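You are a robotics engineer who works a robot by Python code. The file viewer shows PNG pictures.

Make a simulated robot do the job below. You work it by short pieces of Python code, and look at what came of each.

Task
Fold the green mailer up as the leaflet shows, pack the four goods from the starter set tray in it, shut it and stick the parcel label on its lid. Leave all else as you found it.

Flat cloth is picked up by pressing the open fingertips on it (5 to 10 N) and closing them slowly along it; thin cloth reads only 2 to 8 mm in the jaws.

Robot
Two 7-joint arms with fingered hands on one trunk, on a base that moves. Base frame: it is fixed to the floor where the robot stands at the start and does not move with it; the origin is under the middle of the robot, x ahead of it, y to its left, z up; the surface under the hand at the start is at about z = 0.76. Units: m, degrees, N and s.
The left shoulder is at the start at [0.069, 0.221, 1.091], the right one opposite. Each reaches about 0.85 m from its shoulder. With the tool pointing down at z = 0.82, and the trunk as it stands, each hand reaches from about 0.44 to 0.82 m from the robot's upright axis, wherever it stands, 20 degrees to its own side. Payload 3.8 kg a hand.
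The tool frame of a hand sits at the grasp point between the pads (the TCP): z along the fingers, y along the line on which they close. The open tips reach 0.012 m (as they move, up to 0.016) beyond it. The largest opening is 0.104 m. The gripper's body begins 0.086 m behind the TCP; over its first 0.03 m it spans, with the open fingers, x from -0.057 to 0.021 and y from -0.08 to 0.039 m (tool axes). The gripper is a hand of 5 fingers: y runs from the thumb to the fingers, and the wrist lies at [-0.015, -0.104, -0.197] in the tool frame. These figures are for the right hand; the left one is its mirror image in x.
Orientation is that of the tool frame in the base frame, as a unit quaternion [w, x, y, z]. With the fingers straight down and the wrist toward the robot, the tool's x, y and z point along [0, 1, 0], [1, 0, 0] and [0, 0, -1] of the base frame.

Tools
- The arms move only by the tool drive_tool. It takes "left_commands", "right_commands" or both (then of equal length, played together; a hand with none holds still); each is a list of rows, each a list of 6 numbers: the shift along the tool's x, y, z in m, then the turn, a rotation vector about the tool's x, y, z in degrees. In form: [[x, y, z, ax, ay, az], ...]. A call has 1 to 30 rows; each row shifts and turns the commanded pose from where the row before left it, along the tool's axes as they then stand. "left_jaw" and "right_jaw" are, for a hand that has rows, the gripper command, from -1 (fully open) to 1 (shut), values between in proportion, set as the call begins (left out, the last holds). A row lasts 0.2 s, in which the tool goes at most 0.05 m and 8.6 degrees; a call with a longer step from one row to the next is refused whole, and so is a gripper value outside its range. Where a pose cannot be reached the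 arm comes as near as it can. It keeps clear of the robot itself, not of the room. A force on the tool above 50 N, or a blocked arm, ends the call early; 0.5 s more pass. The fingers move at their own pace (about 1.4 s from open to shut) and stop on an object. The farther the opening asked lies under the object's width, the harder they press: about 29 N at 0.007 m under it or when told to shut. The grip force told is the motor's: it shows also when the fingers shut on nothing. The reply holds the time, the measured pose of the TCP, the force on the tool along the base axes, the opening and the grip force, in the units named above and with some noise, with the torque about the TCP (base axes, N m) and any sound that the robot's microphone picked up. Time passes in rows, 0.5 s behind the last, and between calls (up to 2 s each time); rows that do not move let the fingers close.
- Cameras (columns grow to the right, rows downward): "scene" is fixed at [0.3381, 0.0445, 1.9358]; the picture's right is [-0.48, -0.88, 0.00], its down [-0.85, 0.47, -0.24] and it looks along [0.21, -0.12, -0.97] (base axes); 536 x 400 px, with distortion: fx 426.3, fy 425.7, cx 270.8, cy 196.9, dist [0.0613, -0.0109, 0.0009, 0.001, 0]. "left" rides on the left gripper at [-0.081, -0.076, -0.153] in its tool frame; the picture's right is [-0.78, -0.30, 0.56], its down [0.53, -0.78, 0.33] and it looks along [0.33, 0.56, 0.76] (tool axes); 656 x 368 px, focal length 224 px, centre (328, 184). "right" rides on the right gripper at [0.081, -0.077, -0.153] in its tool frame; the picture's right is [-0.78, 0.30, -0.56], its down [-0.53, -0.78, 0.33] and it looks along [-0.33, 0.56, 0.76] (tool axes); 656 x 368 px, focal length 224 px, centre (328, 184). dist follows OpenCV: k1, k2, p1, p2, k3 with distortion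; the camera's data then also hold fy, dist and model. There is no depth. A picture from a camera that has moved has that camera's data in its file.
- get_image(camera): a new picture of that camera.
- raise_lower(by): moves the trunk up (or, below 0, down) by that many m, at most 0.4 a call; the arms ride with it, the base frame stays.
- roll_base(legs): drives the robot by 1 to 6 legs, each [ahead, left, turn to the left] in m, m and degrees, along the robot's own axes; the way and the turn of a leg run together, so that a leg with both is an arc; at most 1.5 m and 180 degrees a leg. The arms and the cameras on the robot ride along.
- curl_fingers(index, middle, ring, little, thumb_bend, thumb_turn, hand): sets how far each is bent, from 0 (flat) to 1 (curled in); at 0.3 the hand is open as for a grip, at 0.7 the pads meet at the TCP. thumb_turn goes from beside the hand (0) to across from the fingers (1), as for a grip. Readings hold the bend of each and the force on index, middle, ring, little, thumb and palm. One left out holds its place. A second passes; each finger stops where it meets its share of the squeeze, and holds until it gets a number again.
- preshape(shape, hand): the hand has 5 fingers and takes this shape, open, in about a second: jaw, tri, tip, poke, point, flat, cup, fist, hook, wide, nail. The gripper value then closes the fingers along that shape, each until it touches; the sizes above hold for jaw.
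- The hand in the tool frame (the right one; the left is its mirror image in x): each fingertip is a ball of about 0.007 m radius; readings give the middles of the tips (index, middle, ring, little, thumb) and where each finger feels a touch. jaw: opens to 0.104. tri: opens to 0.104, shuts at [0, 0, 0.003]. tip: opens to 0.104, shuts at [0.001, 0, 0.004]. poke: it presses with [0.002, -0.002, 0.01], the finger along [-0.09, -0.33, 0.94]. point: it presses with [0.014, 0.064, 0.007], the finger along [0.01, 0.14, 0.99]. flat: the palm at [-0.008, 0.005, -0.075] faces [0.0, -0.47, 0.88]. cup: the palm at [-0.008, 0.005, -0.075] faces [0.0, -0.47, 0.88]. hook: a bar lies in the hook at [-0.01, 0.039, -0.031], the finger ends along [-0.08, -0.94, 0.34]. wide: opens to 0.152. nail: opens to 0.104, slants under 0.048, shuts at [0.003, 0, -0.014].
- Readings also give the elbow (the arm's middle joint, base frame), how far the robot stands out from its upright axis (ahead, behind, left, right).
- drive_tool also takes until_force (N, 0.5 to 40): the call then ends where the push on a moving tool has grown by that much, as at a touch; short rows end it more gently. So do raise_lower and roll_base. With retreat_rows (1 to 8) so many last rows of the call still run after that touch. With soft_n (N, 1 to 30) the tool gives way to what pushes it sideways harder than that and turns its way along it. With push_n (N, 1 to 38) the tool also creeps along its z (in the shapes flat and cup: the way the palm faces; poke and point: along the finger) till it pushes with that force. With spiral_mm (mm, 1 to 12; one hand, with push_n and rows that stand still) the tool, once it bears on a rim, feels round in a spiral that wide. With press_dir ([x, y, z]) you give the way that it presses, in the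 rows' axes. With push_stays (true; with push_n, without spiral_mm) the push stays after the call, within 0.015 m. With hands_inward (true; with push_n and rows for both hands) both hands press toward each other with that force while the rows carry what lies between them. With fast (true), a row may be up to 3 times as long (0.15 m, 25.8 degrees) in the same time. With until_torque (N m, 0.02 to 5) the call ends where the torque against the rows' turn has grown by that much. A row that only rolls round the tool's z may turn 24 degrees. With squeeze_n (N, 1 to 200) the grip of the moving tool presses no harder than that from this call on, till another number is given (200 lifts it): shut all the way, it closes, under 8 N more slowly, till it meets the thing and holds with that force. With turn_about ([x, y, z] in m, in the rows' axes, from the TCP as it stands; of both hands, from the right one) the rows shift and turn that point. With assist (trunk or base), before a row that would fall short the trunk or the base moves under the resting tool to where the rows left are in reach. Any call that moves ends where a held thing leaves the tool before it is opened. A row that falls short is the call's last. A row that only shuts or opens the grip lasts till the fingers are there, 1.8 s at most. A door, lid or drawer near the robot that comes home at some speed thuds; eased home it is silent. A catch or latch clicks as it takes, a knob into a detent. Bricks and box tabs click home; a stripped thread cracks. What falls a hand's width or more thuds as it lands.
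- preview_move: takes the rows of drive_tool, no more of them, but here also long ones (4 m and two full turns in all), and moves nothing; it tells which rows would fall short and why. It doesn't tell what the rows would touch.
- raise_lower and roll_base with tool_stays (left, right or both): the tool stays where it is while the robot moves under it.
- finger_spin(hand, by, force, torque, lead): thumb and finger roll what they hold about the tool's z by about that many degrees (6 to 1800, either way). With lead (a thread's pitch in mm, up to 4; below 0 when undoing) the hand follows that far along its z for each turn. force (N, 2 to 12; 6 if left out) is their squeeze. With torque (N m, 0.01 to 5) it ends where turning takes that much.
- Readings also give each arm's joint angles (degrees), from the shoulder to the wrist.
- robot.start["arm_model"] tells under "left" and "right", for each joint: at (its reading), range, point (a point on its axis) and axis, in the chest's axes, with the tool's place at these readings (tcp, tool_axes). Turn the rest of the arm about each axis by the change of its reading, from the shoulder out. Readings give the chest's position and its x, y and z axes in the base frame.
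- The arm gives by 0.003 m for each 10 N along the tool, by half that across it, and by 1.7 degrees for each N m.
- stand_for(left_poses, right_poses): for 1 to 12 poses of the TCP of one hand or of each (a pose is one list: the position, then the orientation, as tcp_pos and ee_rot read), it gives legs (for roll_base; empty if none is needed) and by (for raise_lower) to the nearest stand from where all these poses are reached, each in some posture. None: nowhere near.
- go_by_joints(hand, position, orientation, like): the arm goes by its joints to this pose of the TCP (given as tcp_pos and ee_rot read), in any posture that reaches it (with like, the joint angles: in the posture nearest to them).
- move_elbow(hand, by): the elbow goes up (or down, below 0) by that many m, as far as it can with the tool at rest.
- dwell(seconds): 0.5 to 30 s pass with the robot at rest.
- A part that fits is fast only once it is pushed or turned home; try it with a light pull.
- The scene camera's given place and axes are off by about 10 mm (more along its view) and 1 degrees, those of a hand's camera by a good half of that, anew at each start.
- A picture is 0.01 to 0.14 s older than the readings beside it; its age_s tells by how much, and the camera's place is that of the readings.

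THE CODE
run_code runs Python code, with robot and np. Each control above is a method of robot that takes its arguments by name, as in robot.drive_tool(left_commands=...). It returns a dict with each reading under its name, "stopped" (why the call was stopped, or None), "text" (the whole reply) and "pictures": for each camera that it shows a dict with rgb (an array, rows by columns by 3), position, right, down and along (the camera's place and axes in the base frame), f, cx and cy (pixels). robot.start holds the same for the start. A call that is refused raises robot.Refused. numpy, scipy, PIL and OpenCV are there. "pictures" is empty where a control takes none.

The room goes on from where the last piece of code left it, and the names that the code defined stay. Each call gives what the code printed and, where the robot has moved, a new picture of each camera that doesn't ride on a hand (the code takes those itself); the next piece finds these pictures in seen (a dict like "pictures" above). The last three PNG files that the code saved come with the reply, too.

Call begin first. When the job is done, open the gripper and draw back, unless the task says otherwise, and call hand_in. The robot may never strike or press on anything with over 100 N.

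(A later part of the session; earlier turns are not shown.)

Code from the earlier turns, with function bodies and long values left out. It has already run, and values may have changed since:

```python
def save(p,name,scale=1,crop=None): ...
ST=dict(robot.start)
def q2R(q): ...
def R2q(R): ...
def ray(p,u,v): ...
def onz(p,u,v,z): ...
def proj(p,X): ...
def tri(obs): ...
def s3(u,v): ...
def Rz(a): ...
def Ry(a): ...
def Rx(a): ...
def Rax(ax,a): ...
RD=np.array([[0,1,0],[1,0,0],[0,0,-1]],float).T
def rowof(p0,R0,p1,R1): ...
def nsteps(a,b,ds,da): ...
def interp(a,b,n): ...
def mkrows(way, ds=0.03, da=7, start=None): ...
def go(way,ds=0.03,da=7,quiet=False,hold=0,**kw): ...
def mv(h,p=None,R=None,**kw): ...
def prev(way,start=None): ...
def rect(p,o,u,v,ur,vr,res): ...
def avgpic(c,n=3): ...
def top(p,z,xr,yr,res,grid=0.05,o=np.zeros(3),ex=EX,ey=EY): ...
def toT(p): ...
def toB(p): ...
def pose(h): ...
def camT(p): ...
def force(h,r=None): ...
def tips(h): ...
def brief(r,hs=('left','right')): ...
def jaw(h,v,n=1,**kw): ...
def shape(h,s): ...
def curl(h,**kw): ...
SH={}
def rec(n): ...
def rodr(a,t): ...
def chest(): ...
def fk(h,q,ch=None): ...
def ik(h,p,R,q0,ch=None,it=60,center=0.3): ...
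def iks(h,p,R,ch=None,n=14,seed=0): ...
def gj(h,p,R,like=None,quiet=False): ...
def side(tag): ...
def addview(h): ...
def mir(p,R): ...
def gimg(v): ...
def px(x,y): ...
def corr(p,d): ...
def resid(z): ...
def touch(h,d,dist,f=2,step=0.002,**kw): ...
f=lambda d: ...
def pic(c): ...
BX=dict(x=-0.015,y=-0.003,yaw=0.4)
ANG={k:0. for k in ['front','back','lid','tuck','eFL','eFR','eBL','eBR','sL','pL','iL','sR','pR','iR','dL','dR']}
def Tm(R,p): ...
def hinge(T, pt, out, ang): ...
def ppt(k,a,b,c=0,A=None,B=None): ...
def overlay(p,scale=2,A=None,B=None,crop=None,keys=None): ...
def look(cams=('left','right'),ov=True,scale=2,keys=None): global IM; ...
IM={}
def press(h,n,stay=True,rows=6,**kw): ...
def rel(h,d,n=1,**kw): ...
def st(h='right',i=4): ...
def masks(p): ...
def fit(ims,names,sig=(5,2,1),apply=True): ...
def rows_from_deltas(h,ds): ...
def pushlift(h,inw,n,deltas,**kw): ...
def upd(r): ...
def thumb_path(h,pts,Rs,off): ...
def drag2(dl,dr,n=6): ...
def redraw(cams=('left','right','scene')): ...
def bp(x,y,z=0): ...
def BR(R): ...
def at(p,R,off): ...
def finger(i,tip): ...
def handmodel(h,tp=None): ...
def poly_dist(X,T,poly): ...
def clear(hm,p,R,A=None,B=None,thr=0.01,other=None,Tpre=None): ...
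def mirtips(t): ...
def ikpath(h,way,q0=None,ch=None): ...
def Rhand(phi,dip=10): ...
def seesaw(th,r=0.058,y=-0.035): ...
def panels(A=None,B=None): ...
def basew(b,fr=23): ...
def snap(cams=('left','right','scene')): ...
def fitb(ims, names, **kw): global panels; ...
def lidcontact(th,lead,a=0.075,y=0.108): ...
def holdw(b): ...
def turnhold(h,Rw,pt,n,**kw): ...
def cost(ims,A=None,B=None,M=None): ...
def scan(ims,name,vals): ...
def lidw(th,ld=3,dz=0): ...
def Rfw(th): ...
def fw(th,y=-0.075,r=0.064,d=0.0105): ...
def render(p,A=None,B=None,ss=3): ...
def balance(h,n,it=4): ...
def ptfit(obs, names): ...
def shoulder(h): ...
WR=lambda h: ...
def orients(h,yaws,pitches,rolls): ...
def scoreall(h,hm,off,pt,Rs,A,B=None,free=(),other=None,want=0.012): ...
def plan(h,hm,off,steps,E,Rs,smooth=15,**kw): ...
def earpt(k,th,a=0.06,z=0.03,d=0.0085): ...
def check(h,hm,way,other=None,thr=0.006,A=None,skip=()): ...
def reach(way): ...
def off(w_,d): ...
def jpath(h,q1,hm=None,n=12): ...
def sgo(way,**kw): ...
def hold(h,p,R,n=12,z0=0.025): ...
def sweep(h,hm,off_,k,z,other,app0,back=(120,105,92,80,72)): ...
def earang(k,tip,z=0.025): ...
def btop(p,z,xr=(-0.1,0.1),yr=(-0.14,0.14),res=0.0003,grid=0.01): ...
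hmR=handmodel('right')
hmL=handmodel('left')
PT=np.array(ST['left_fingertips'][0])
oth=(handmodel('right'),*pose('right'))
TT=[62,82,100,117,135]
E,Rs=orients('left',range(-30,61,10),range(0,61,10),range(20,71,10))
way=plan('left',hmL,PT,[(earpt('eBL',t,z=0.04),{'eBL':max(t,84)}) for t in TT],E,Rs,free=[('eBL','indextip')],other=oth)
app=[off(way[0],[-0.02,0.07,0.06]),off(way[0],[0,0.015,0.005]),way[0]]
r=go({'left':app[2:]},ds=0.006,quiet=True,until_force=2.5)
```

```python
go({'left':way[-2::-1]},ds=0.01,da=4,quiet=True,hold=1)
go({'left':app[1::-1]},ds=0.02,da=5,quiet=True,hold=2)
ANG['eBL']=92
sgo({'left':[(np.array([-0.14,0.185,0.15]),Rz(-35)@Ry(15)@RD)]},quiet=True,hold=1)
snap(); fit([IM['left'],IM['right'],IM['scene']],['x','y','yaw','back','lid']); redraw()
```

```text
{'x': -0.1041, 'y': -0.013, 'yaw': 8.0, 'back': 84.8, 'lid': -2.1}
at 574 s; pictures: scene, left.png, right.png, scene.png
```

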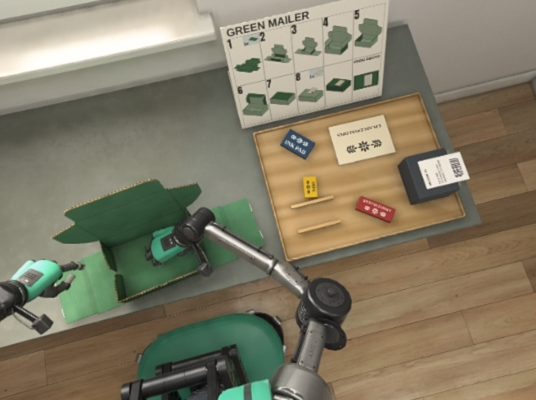

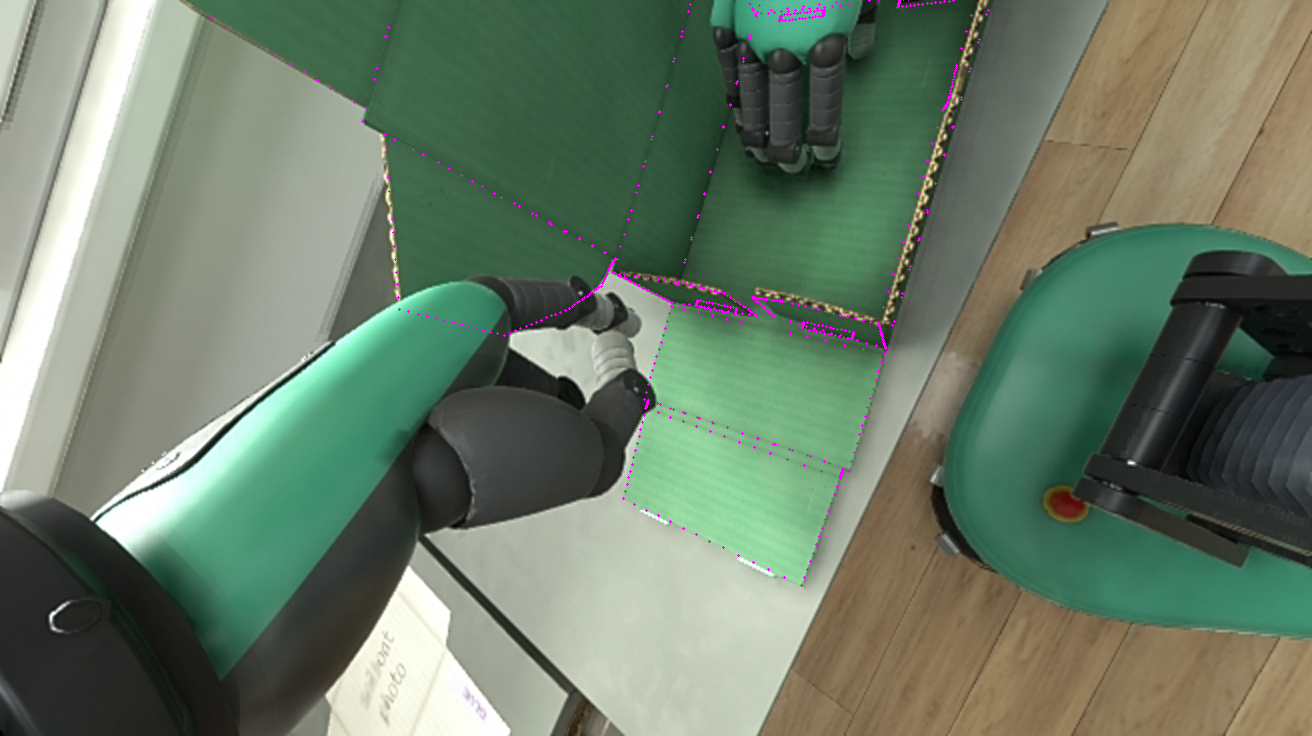

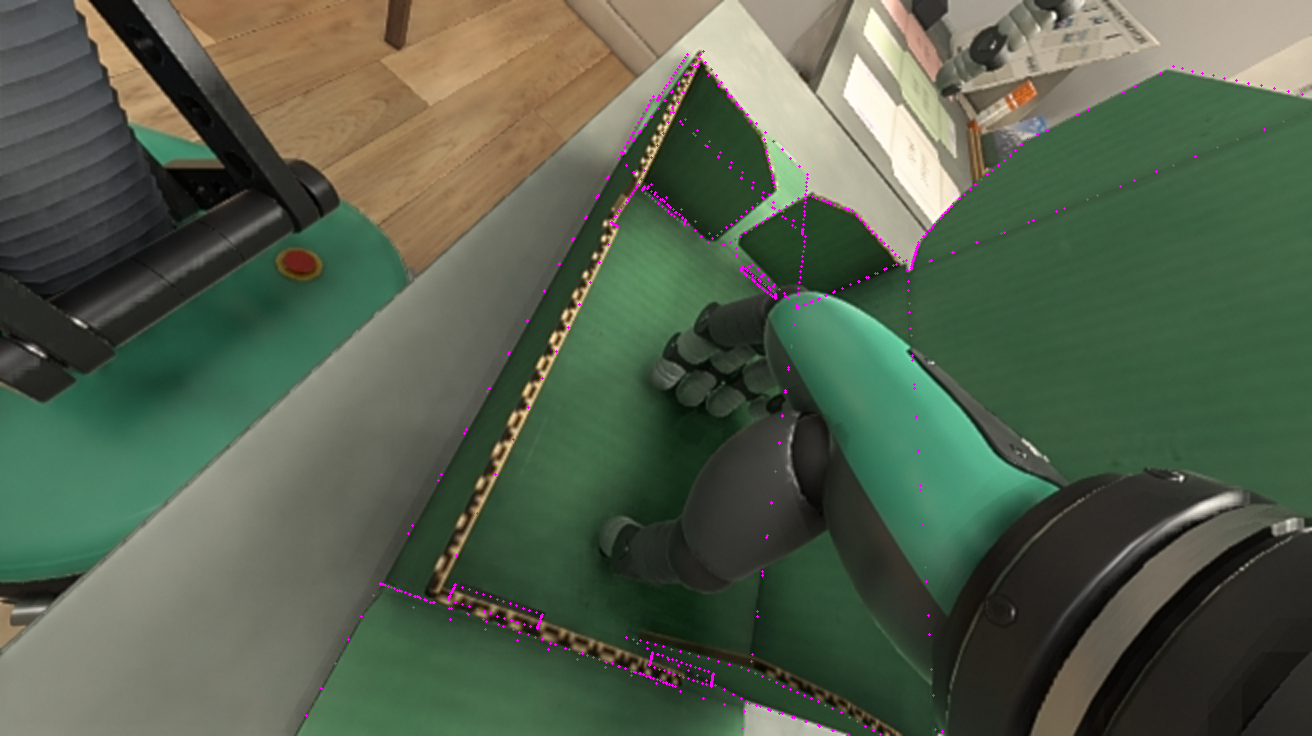

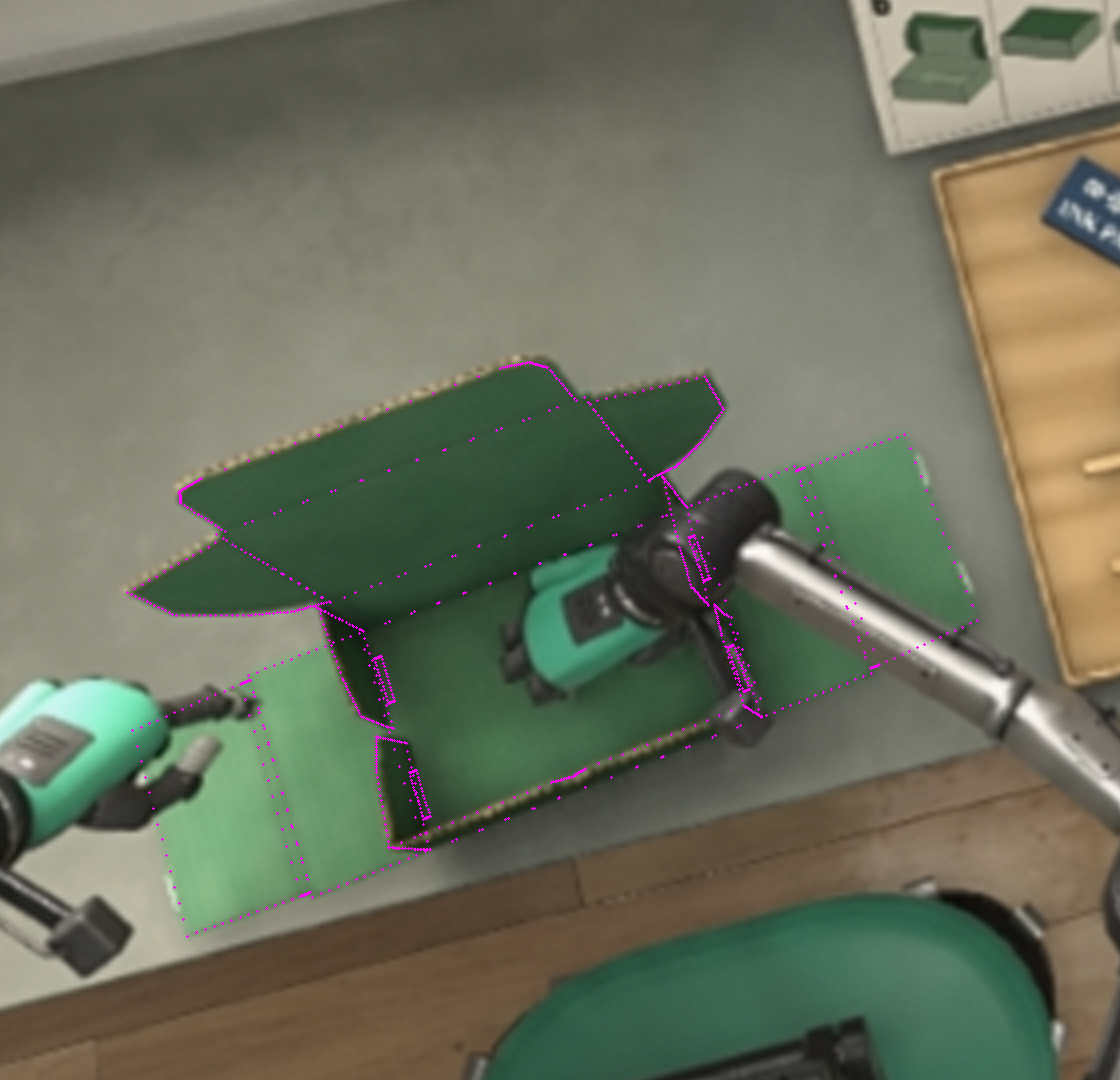

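```python
def RL(y,p,r=0,h='left'):
    s=1 if h=='right' else -1
    return BR(Rz(s*y)@Ry(p)@Rx(s*r)@RD)
def mt(name,h):
    t=np.array(SH[name][1]).copy()
    if h=='left': t[:,0]*=-1
    return t
hmJ=handmodel('left',mt('jaw0','left')); THJ=mt('jaw0','left')[4]
print(hmJ[0][np.isin(hmJ[2],['thumb','thumbtip'])].round(3))
B12={'beta':12}
for y in (45,60,75,90):
    for p in (-20,-30,-40,-50):
        w=at(bp(-0.05,0.252,0.0105),RL(y,p),THJ)
        W=w[0]+w[1]@WR('left')
        s_=iks('left',*w)
        print(y,p,round(np.linalg.norm(W-shoulder('left')),3),clear(hmJ,*w,B=B12,thr=0.006), np.round(s_[0][0]).tolist() if len(s_) else None)
```

```text
[[-0.005 -0.035 -0.09 ]
 [-0.005 -0.038 -0.079]
 [-0.004 -0.041 -0.069]
 [-0.004 -0.044 -0.058]
 [-0.003 -0.047 -0.047]
 [-0.003 -0.047 -0.047]
 [-0.002 -0.047 -0.039]
 [-0.002 -0.047 -0.031]
 [-0.001 -0.047 -0.022]
 [-0.    -0.047 -0.014]
 [-0.    -0.047 -0.014]
 [-0.    -0.042 -0.008]
 [-0.    -0.038 -0.003]
 [-0.    -0.033  0.003]]
45 -20 0.369 [(-8, 'iL', 'thumb'), (0, 'iL', 'thumbtip'), (1, 'table', 'thumbtip'), (5, 'iL', 'indextip'), (6, 'pL', 'indextip')] [-27.0, 15.0, 11.0, 119.0, 64.0, -49.0, -57.0]
45 -30 0.383 [(-7, 'iL', 'thumb'), (1, 'table', 'thumbtip'), (3, 'iL', 'thumbtip')] [-30.0, 12.0, 15.0, 115.0, 81.0, -47.0, -75.0]
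45 -40 0.404 [(-3, 'iL', 'thumb'), (1, 'table', 'thumbtip'), (5, 'table', 'thumb')] [-22.0, 70.0, -30.0, 110.0, 47.0, 27.0, -4.0]
45 -50 0.431 [(1, 'table', 'thumb'), (1, 'table', 'thumbtip'), (3, 'iL', 'thumb')] [-19.0, 67.0, -36.0, 103.0, 42.0, 42.0, -1.0]
60 -20 0.391 [(-9, 'iL', 'thumb'), (-1, 'iL', 'thumbtip'), (1, 'table', 'thumbtip'), (2, 'pL', 'indextip'), (2, 'sL', 'indextip'), (3, 'iL', 'indextip'), (4, 'iL', 'middletip'), (5, 'pL', 'middletip')] [-22.0, 20.0, 11.0, 113.0, 74.0, -60.0, -69.0]
60 -30 0.409 [(-8, 'iL', 'thumb'), (1, 'table', 'thumbtip'), (2, 'iL', 'thumbtip')] [-23.0, 16.0, 15.0, 109.0, 87.0, -61.0, -82.0]
60 -40 0.432 [(-3, 'iL', 'thumb'), (1, 'table', 'thumbtip'), (5, 'table', 'thumb')] [-1.0, 75.0, -50.0, 103.0, 23.0, 34.0, 21.0]
60 -50 0.459 [(1, 'table', 'thumb'), (1, 'table', 'thumbtip'), (3, 'iL', 'thumb')] [-7.0, 68.0, -43.0, 96.0, 20.0, 47.0, 21.0]
75 -20 0.416 [(-10, 'iL', 'thumb'), (-2, 'iL', 'thumbtip'), (-1, 'pL', 'indextip'), (-1, 'sL', 'indextip'), (1, 'pL', 'middletip'), (1, 'sL', 'middletip'), (1, 'table', 'thumbtip'), (3, 'iL', 'middletip'), (4, 'iL', 'indextip')] [-17.0, 45.0, -4.0, 107.0, 96.0, -53.0, -77.0]
75 -30 0.437 [(-5, 'iL', 'thumb'), (1, 'iL', 'thumbtip'), (1, 'table', 'thumbtip')] [-18.0, 30.0, 7.0, 102.0, 99.0, -66.0, -88.0]
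75 -40 0.462 [(-1, 'iL', 'thumb'), (1, 'table', 'thumbtip'), (5, 'iL', 'thumbtip'), (5, 'table', 'thumb')] [1.0, 69.0, -42.0, 95.0, -10.0, 45.0, 47.0]
75 -50 0.49 [(1, 'table', 'thumb'), (1, 'table', 'thumbtip'), (4, 'iL', 'thumb')] [1.0, 65.0, -43.0, 87.0, -3.0, 58.0, 40.0]
90 -20 0.441 [(-10, 'iL', 'thumb'), (-5, 'sL', 'indextip'), (-3, 'iL', 'thumbtip'), (-3, 'pL', 'indextip'), (-2, 'sL', 'middletip'), (-1, 'pL', 'middletip'), (1, 'table', 'thumbtip'), (3, 'iL', 'indextip'), (4, 'iL', 'middletip'), (6, 'sL', 'ringtip')] [-8.0, 45.0, -9.0, 101.0, 100.0, -66.0, -86.0]
90 -30 0.465 [(-6, 'iL', 'thumb'), (0, 'iL', 'thumbtip'), (1, 'table', 'thumbtip'), (6, 'pL', 'indextip'), (6, 'sL', 'indextip')] [47.0, 72.0, -89.0, 94.0, -15.0, 47.0, 53.0]
90 -40 0.492 [(-1, 'iL', 'thumb'), (1, 'table', 'thumbtip'), (4, 'iL', 'thumbtip'), (5, 'table', 'thumb')] [48.0, 69.0, -94.0, 87.0, -1.0, 58.0, 42.0]
90 -50 0.521 [(1, 'table', 'thumb'), (1, 'table', 'thumbtip'), (4, 'iL', 'thumb')] [12.0, 59.0, -47.0, 78.0, -18.0, 72.0, 51.0]
at 574 s; pictures: none, as the robot has not moved
```

```python
for j in robot.start['arm_model']['left']['joints'] if 'joints' in robot.start['arm_model']['left'] else []: print(j['range'])
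def SA(S,s,th): return {'s'+S:s,'p'+S:th/2,'i'+S:th/2}
def ipt(S,s,th,a,x,d=0.009):
    sg=1 if S=='L' else -1
    return ppt('i'+S,a,-sg*x,-d,A=SA(S,s,th))
def tobox(p): return Rz(-BX['yaw'])@(np.array(p)-[BX['x'],BX['y'],0])
print(tobox(ipt('L',0,0,0.05,-0.05)))
S1=[(9,0,0.053,-0.05,70,-45),(20,5,0.053,-0.04,70,-45),(35,12,0.052,-0.03,70,-42),(50,18,0.05,-0.025,70,-38),(65,24,0.05,-0.02,72,-35),(80,30,0.05,-0.02,75,-32),(90,38,0.05,-0.02,78,-30),(90,55,0.05,-0.02,80,-28),(90,72,0.05,-0.02,80,-25)]
def stage1(S,h,TH_):
    return [at(ipt(S,s,th,a,x),RL(y,p,0,h),TH_) for s,th,a,x,y,p in S1]
w1=stage1('L','left',THJ)
for w,q in zip(w1,S1): print(q[:2],tobox(w[0]).round(3),clear(hmJ,*w,A=SA('L',q[0],q[1]),thr=0.01,other=oth))
pre=[(bp(-0.05,0.30,0.13),RL(60,-20)),at(bp(-0.05,0.30,0.0125),RL(70,-45),THJ)]
print(reach({'left':pre+w1}))
print(ikpath('left',pre+w1))
```

```text
[-0.05    0.25   -0.0073]
(9, 0) [-0.042  0.233  0.04 ] [(-2, 'iL', 'thumb'), (0, 'iL', 'thumbtip'), (5, 'table', 'thumbtip'), (6, 'table', 'thumb')]
(20, 5) [-0.032  0.227  0.07 ] [(0, 'iL', 'thumbtip'), (4, 'iL', 'thumb')]
(35, 12) [-0.022  0.205  0.106] [(0, 'iL', 'thumbtip')]
(50, 18) [-0.016  0.174  0.131] [(0, 'iL', 'thumbtip')]
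(65, 24) [-0.012  0.137  0.148] [(0, 'iL', 'thumbtip')]
(80, 30) [-0.013  0.096  0.153] [(0, 'iL', 'thumbtip')]
(90, 38) [-0.014  0.065  0.147] [(0, 'iL', 'thumbtip')]
(90, 55) [-0.015  0.052  0.137] [(0, 'iL', 'thumbtip'), (39, 'other:palm', 'indextip')]
(90, 72) [-0.015  0.041  0.123] [(0, 'iL', 'thumbtip'), (20, 'other:palm', 'indextip')]
True
[([-32, 33, 29, 125, 90, -65, -61], np.float64(0.0), 19, [-0.61, 0.39, 0.25]), ([-16, 20, 22, 90, 110, -81, -101], np.float64(0.0), 34, [-0.56, 0.33, 0.2]), ([-17, 17, 17, 95, 106, -76, -99], np.float64(0.0), 39, [-0.57, 0.31, 0.19]), ([-17, 18, 18, 100, 106, -75, -94], np.float64(0.0), 40, [-0.57, 0.32, 0.19]), ([-17, 20, 15, 109, 102, -70, -84], np.float64(0.0), 35, [-0.56, 0.33, 0.2]), ([-16, 24, 10, 116, 95, -64, -73], np.float64(0.0), 28, [-0.56, 0.34, 0.2]), ([-11, 29, 2, 119, 89, -60, -64], np.float64(0.0), 25, [-0.53, 0.36, 0.21]), ([-4, 32, -8, 120, 84, -56, -56], np.float64(0.0), 24, [-0.5, 0.37, 0.21]), ([3, 33, -16, 118, 81, -55, -52], np.float64(0.0), 26, [-0.47, 0.37, 0.21]), ([7, 34, -21, 116, 80, -54, -51], np.float64(0.0), 28, [-0.45, 0.37, 0.22]), ([10, 35, -26, 114, 76, -53, -47], np.float64(0.0), 30, [-0.44, 0.37, 0.22])]
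at 574 s; pictures: scene
```

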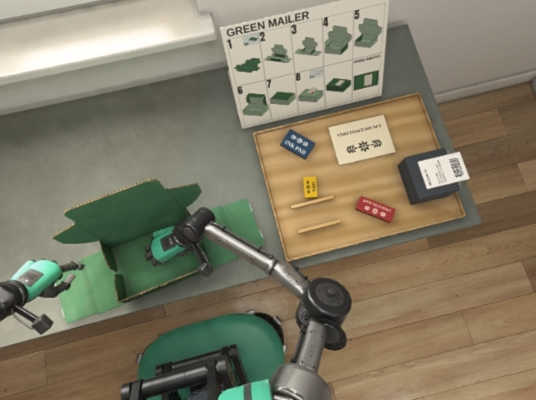

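```python
mv('left',pose('left')[0]+[-0.02,0.05,0.01],quiet=True)
shape('left','jaw'); jaw('left',0.0,n=3)
hmJ=handmodel('left'); THJ=np.array(ST['left_fingertips'][4]); print(THJ)
pre=[(bp(-0.05,0.30,0.13),RL(60,-20)),at(bp(-0.05,0.305,0.04),RL(70,-45),THJ),at(bp(-0.05,0.305,0.0135),RL(70,-45),THJ)]
assert check('left',hmJ,pre[:2],oth) and reach({'left':pre})
go({'left':pre[:2]},ds=0.02,da=5,quiet=True,hold=1); go({'left':pre[2:]},ds=0.008,hold=1); st('left')
rel('right',[0,0,0.02],3); rel('right',[0,0,0.09],4)
RP=BR(RD); pP=bp(-0.077,0.02,0.05)
wr=[(bp(-0.06,-0.02,0.135),BR(Rz(40)@RD)),(pP+[0,0,0.06],RP)]
print(check('right',hmR,wr)); sgo({'right':wr},ds=0.02,hold=1); jaw('right',0.2,n=2)
print(check('right',handmodel('right'),[(pP,RP)]))
snap(); redraw(('left','right'))
```

```text
[-0.0001 -0.0339  0.0033]
left p [-0.1873  0.2617  0.0388] F [-0.   0.5 -0.5] w 0.0516 g 0.0 ff [0.0, 0.0, 0.0, 0.0, 0.1, 0.0] j [-21, 31, 14, 90, 122, -73, -106]
left tip [-0.1975  0.2809  0.0125] F [-0.   0.5 -0.5] ff [0.0, 0.0, 0.0, 0.0, 0.1, 0.0] touch None 
True
right p [-0.1841 -0.003   0.108 ] F [-0.4 -0.4  0.9] w 0.0649 g 0.0 ff [0.0, 0.1, 0.0, 0.1, 0.0, 0.0] j [25, 27, -64, 129, 0, -94, 60]
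True
at 589 s; pictures: scene, left.png, right.png
```

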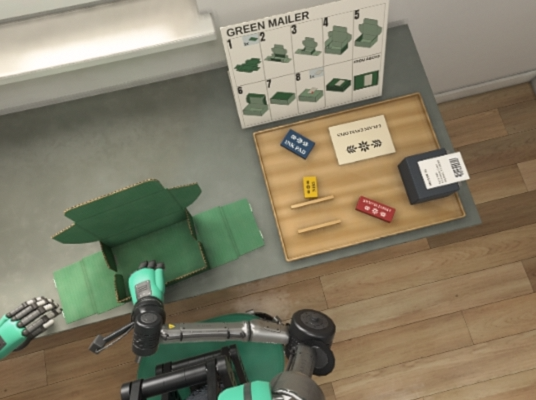

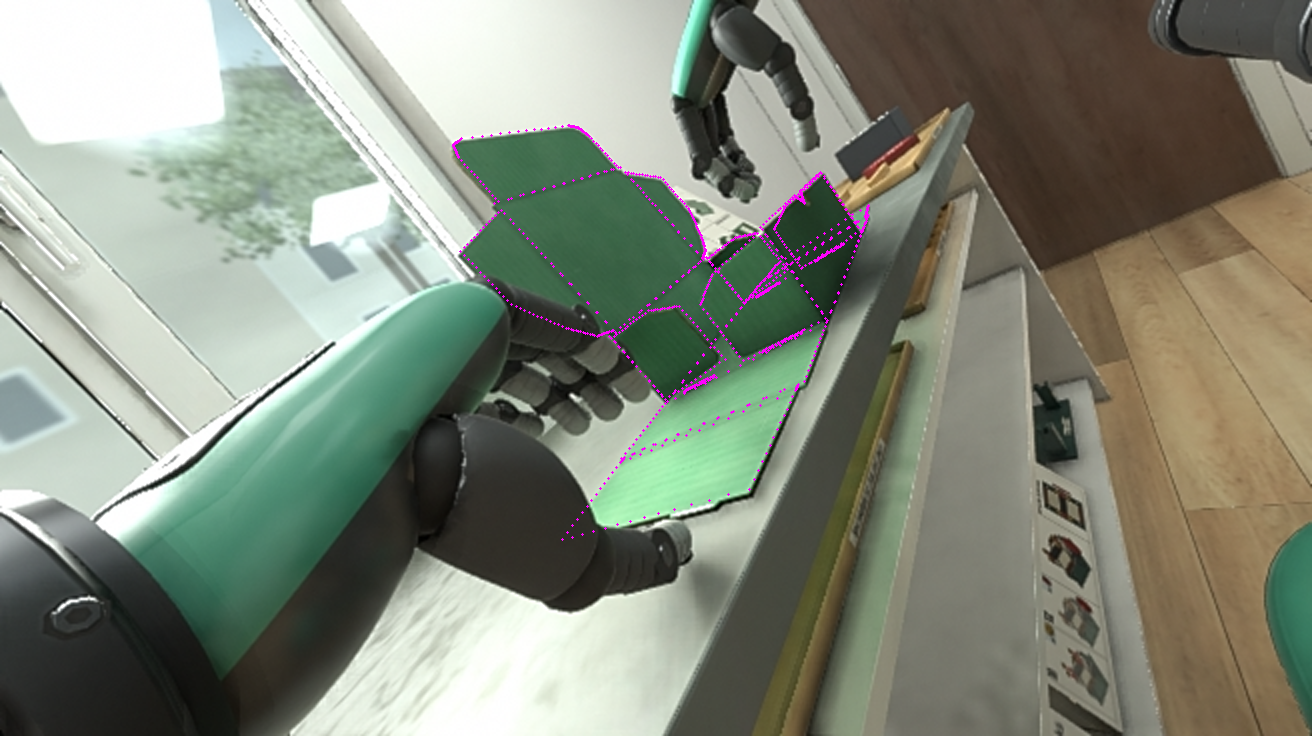

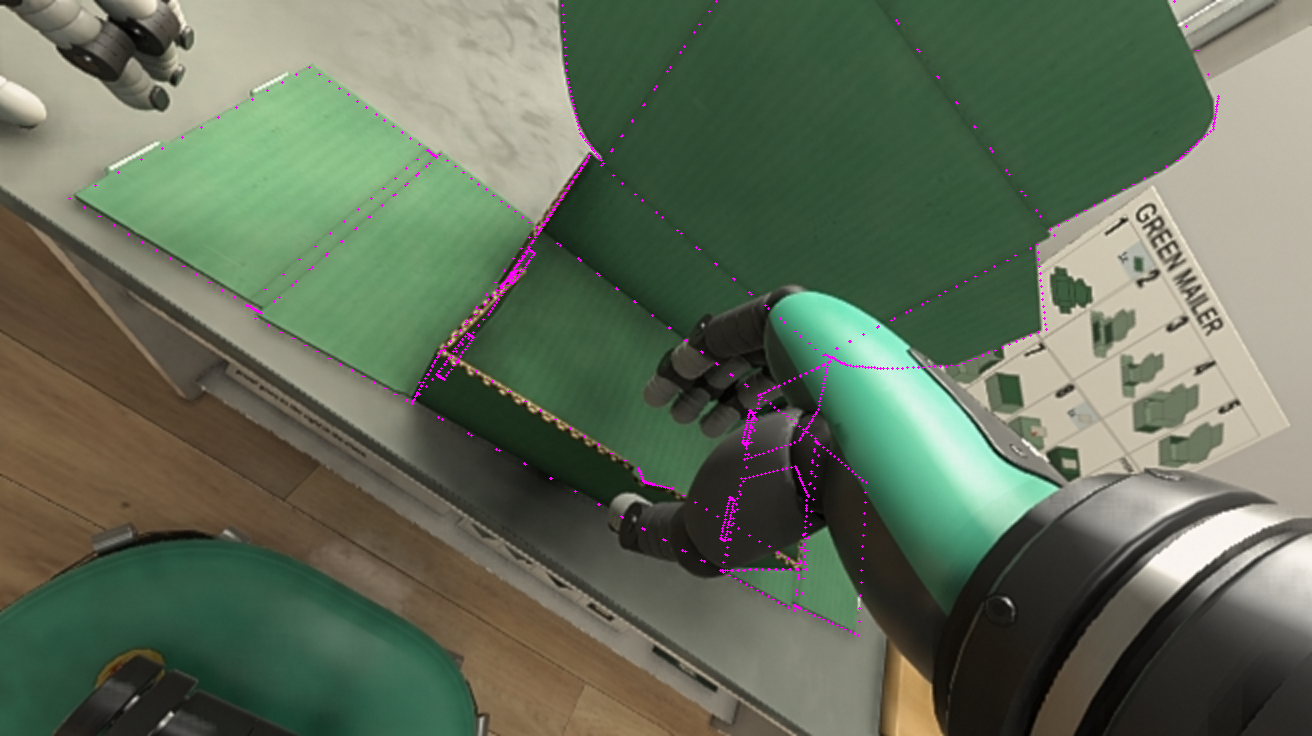

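```python
pP=bp(-0.0755,0.02,0.05)
go({'right':[(pP,RP)]},ds=0.012,quiet=True,hold=1)
r=jaw('right',1.0,n=5,squeeze_n=14); brief(r,['right'])
def tiltpose(p,R,b):
    piv=bp(0.077,0,0.001); M=Rz(BX['yaw'])@Ry(b)@Rz(-BX['yaw'])
    return (piv+M@(p-piv),M@R)
p0,R0=pose('right')
wl=[tiltpose(p0,R0,b) for b in (5,10,15)]
print(reach({'right':wl}))
go({'right':wl},ds=0.006,da=2.5,hold=2)
BX['beta']=15
snap(); redraw(('left','right'))
```

```text
right p [-0.1816 -0.004   0.0517] F [-0.2  0.7  0.7] w 0.0 g 14.2 ff [8.6, 1.8, 1.7, 1.1, 13.1, 0.0] j [22, 29, -67, 122, -5, -84, 63]
True
right p [-0.1642 -0.001   0.0893] F [-0.5  0.9  0. ] w 0.0 g 13.9 ff [9.1, 1.7, 1.7, 0.4, 12.9, 0.0] j [30, 22, -58, 117, 17, -97, 55]
at 595 s; pictures: scene, left.png, right.png
```

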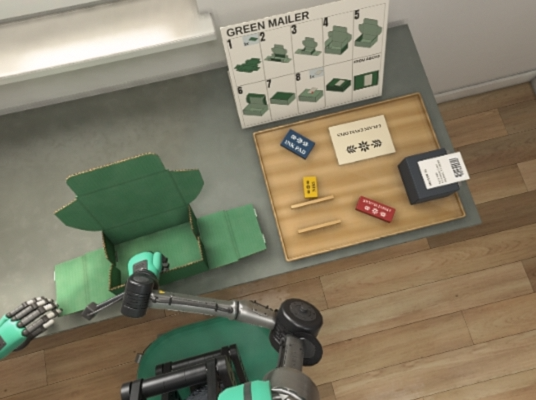

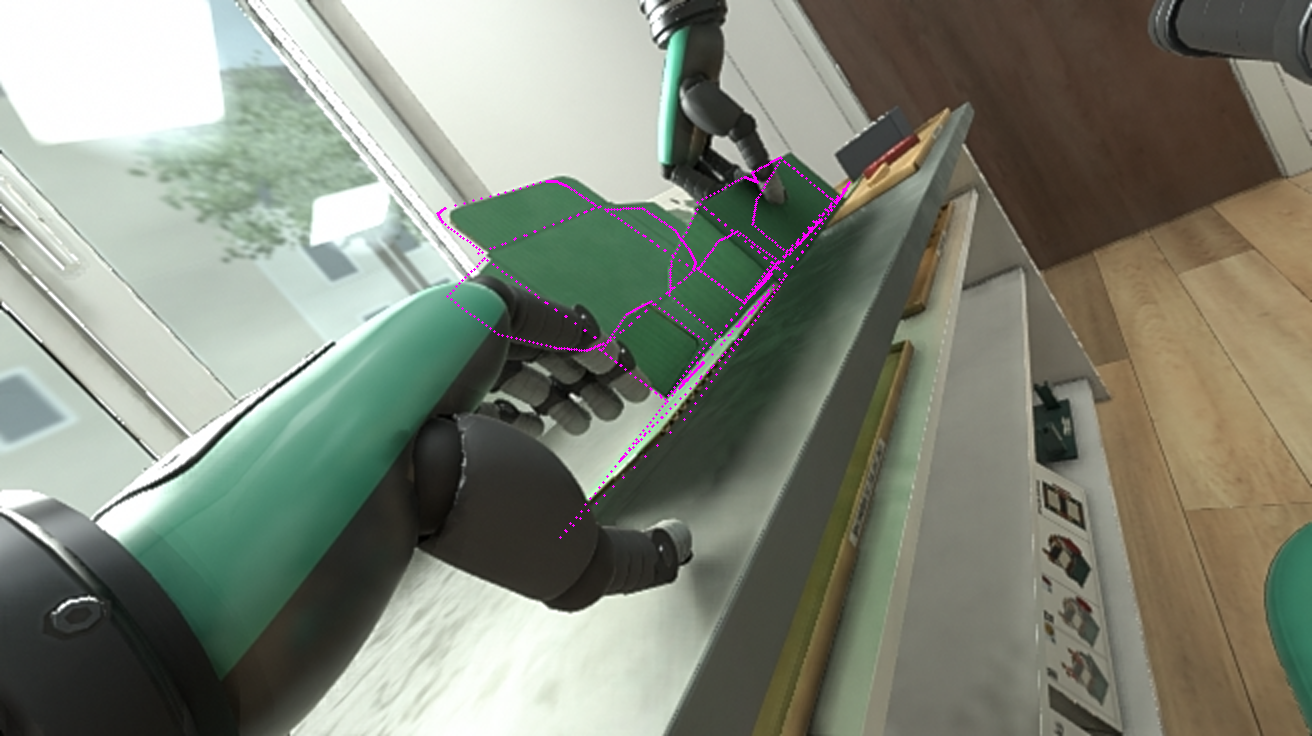

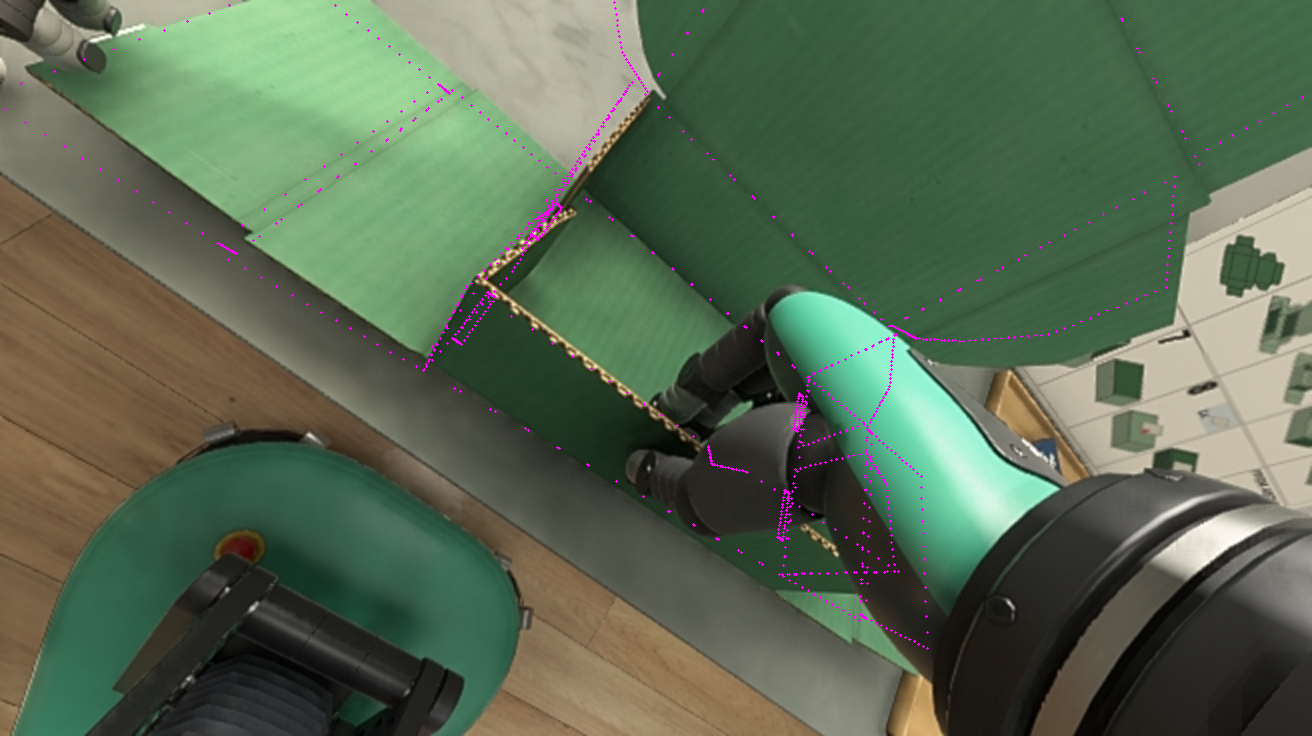

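```python
BX['yaw']=4.5; BX['y']=-0.017
fit([IM['left'],IM['right'],IM['scene']],['x','y','yaw','beta','back','lid'],sig=(8,4,2,1)); redraw()
```

```text
{'x': -0.1062, 'y': -0.0161, 'yaw': 3.9, 'beta': 14.4, 'back': 84.2, 'lid': -2.1}
at 595 s; pictures: left.png, right.png, scene.png
```

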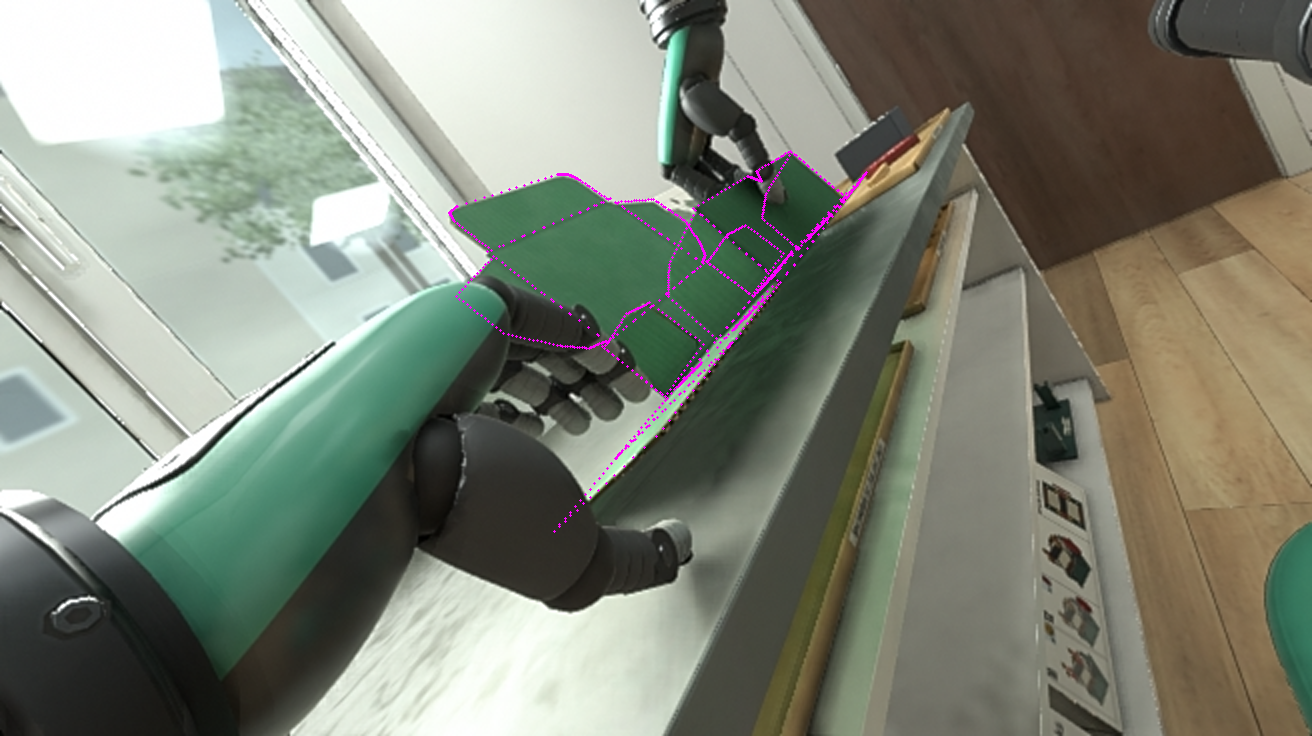

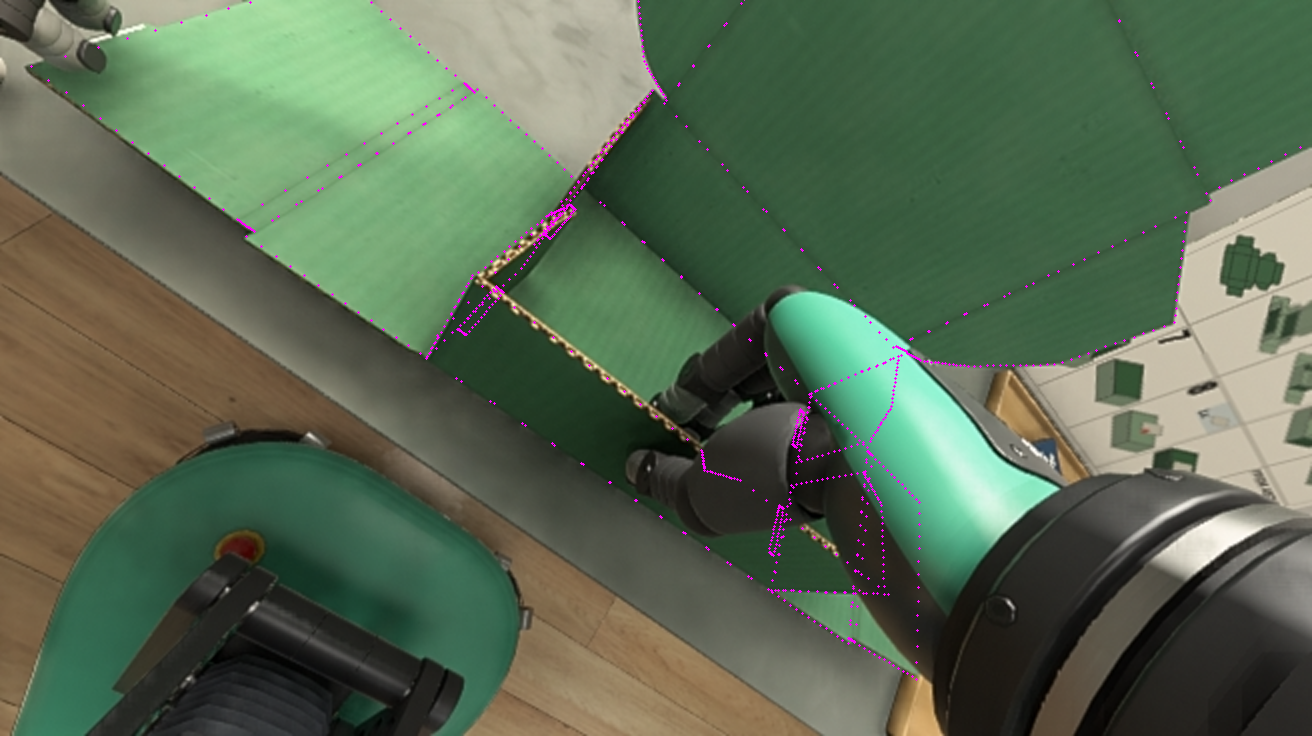

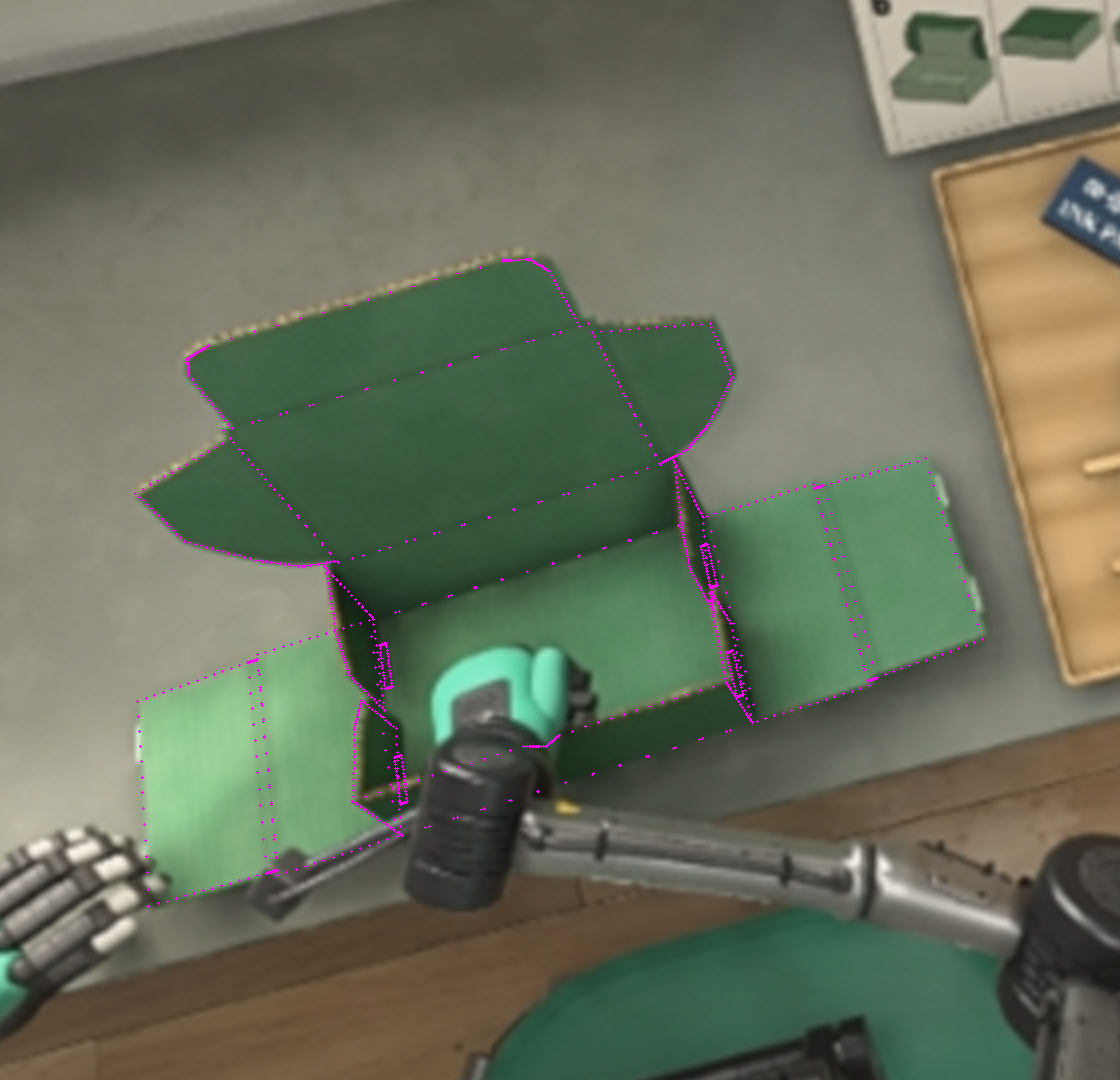

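```python
Rl=RL(70,-46)
wi=[at(bp(-0.042,0.295,0.013),Rl,THJ),at(bp(-0.042,0.251,0.013),Rl,THJ)]
check('left',hmJ,wi)
r=sgo({'left':wi},ds=0.008,hold=1); st('left')
pc,Rc=pose('right')
wl=[tiltpose(pc,Rc,-b) for b in (5,10,14.6)]
r=go({'right':wl},ds=0.006,da=2.5,hold=2); st('left')
BX['beta']=0; ANG['sL']=9
snap(); redraw(('left','right'))
```

```text
seg 0 {('table', 'thumbtip'): 4, ('table', 'thumb'): 5}
 seg 1 {('table', 'thumbtip'): 4, ('table', 'thumb'): 6, ('iL', 'thumb'): 1}
left p [-0.1577  0.2115  0.0411] F [ 0.2  0.  -0.6] w 0.0518 g 0.1 ff [0.0, 0.1, 0.0, 0.0, 0.1, 0.0] j [-13, 29, 7, 89, 118, -71, -103]
left tip [-0.1665  0.2308  0.0144] F [ 0.2  0.  -0.6] ff [0.0, 0.1, 0.0, 0.0, 0.1, 0.0] touch None 
right p [-0.1825 -0.0013  0.0527] F [-0.9 -0.1 -0.3] w 0.0 g 13.8 ff [9.3, 1.0, 0.9, 0.4, 11.6, 0.1] j [23, 28, -67, 122, -4, -86, 63]
left tip [-0.1672  0.2315  0.0147] F [-0.3  0.5 -1. ] ff [0.0, 0.0, 0.1, 0.1, 0.3, 0.1] touch None
at 601 s; pictures: scene, left.png, right.png
```

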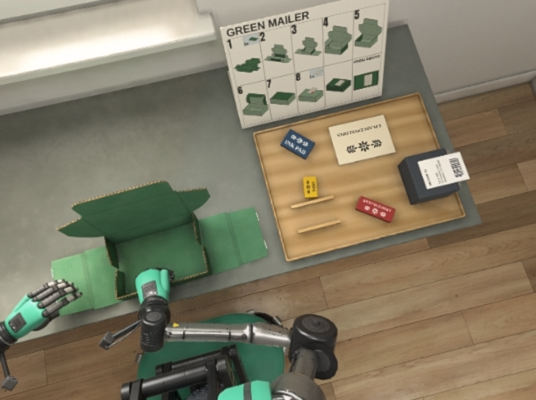

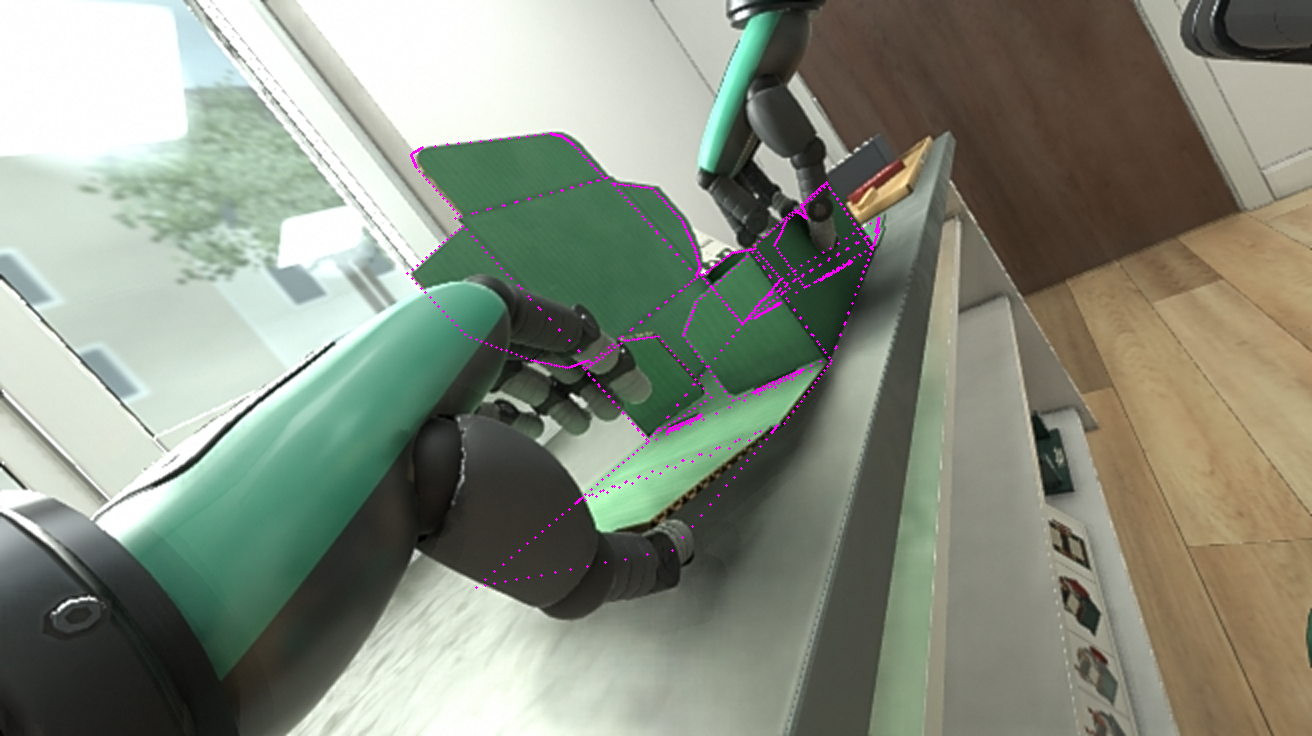

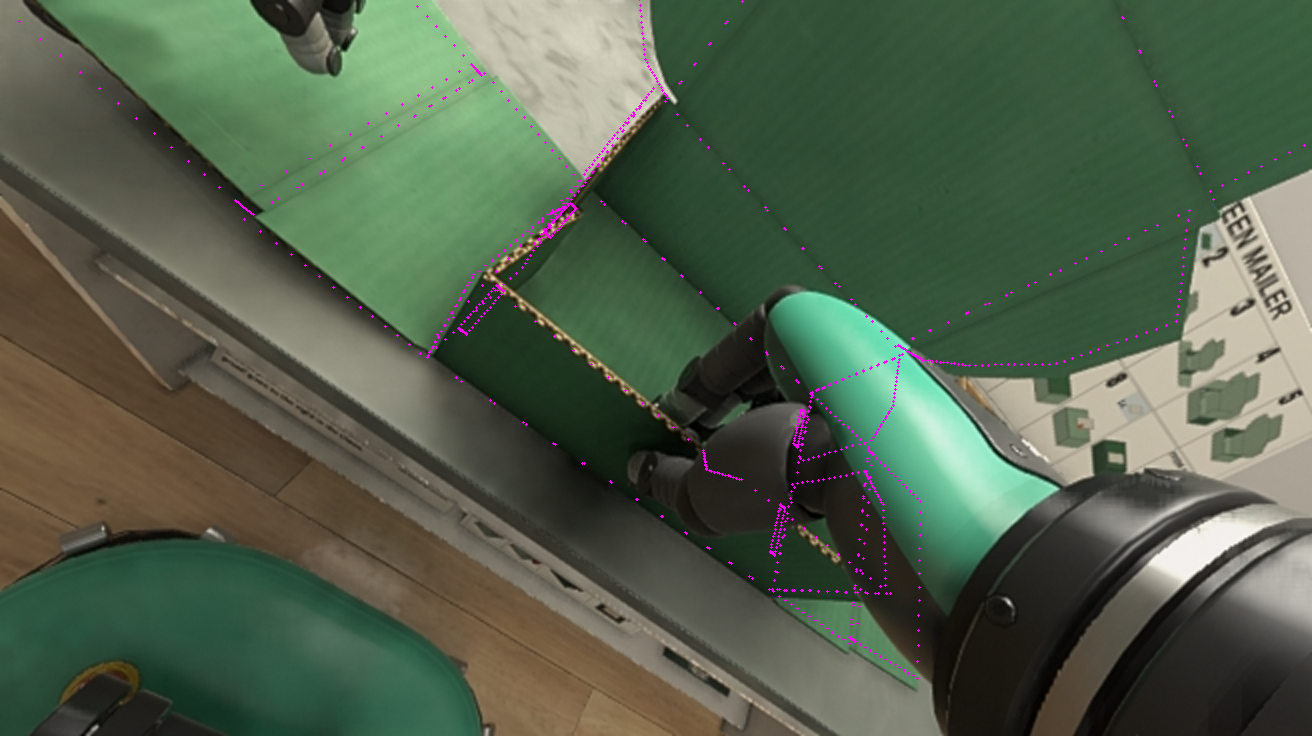

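```python
BX['yaw']=2.5
jaw('right',0.1,n=4,squeeze_n=200)
rel('right',[0,0,0.065],5)
jaw('right',-0.3,n=2); hmR=handmodel('right')
snap(); fit([IM['left'],IM['right'],IM['scene']],['x','y','yaw','back','lid','sL'],sig=(5,2,1))
RH=BR(Rz(87)@RD); pH=bp(-0.01,-0.043,0.012)
wayR=[(bp(-0.05,-0.02,0.125),BR(Rz(45)@RD)),(pH+[0,0,0.10],RH),(pH+[0,0,0.018],RH)]
assert check('right',hmR,wayR) and reach({'right':wayR})
go({'right':wayR[:2]},ds=0.025,quiet=True,hold=1)
go({'right':wayR[2:]},ds=0.015,quiet=True,hold=1)
r=touch('right',[0,0,-1],0.028,2.5,0.0015); r=press('right',20); balance('right',20); brief(ST,['right'])
snap(); fit([IM['left'],IM['right'],IM['scene']],['x','y','yaw','back','lid','sL'],sig=(5,2,1)); redraw()
```

```text
{'x': -0.1063, 'y': -0.0214, 'yaw': 2.6, 'back': 81.9, 'lid': 0.2, 'sL': 11.7}
  bal [4.6, 1.3, 0.0, 0.0, 12.6, 0.1]
  bal [8.1, 4.8, 0.0, 0.1, 7.0, 0.0]
  bal [7.8, 4.1, 0.0, 0.1, 8.6, 0.0]
right p [-0.111  -0.0646  0.0142] F [-1.  -1.8 20.2] w 0.0655 g 0.8 ff [7.8, 4.1, 0.0, 0.1, 8.6, 0.0] j [39, 39, -61, 93, 80, -57, -55]
{'x': -0.1074, 'y': -0.0206, 'yaw': 2.6, 'back': 84.7, 'lid': -3.2, 'sL': 11.4}
at 620 s; pictures: scene, left.png, right.png, scene.png
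```

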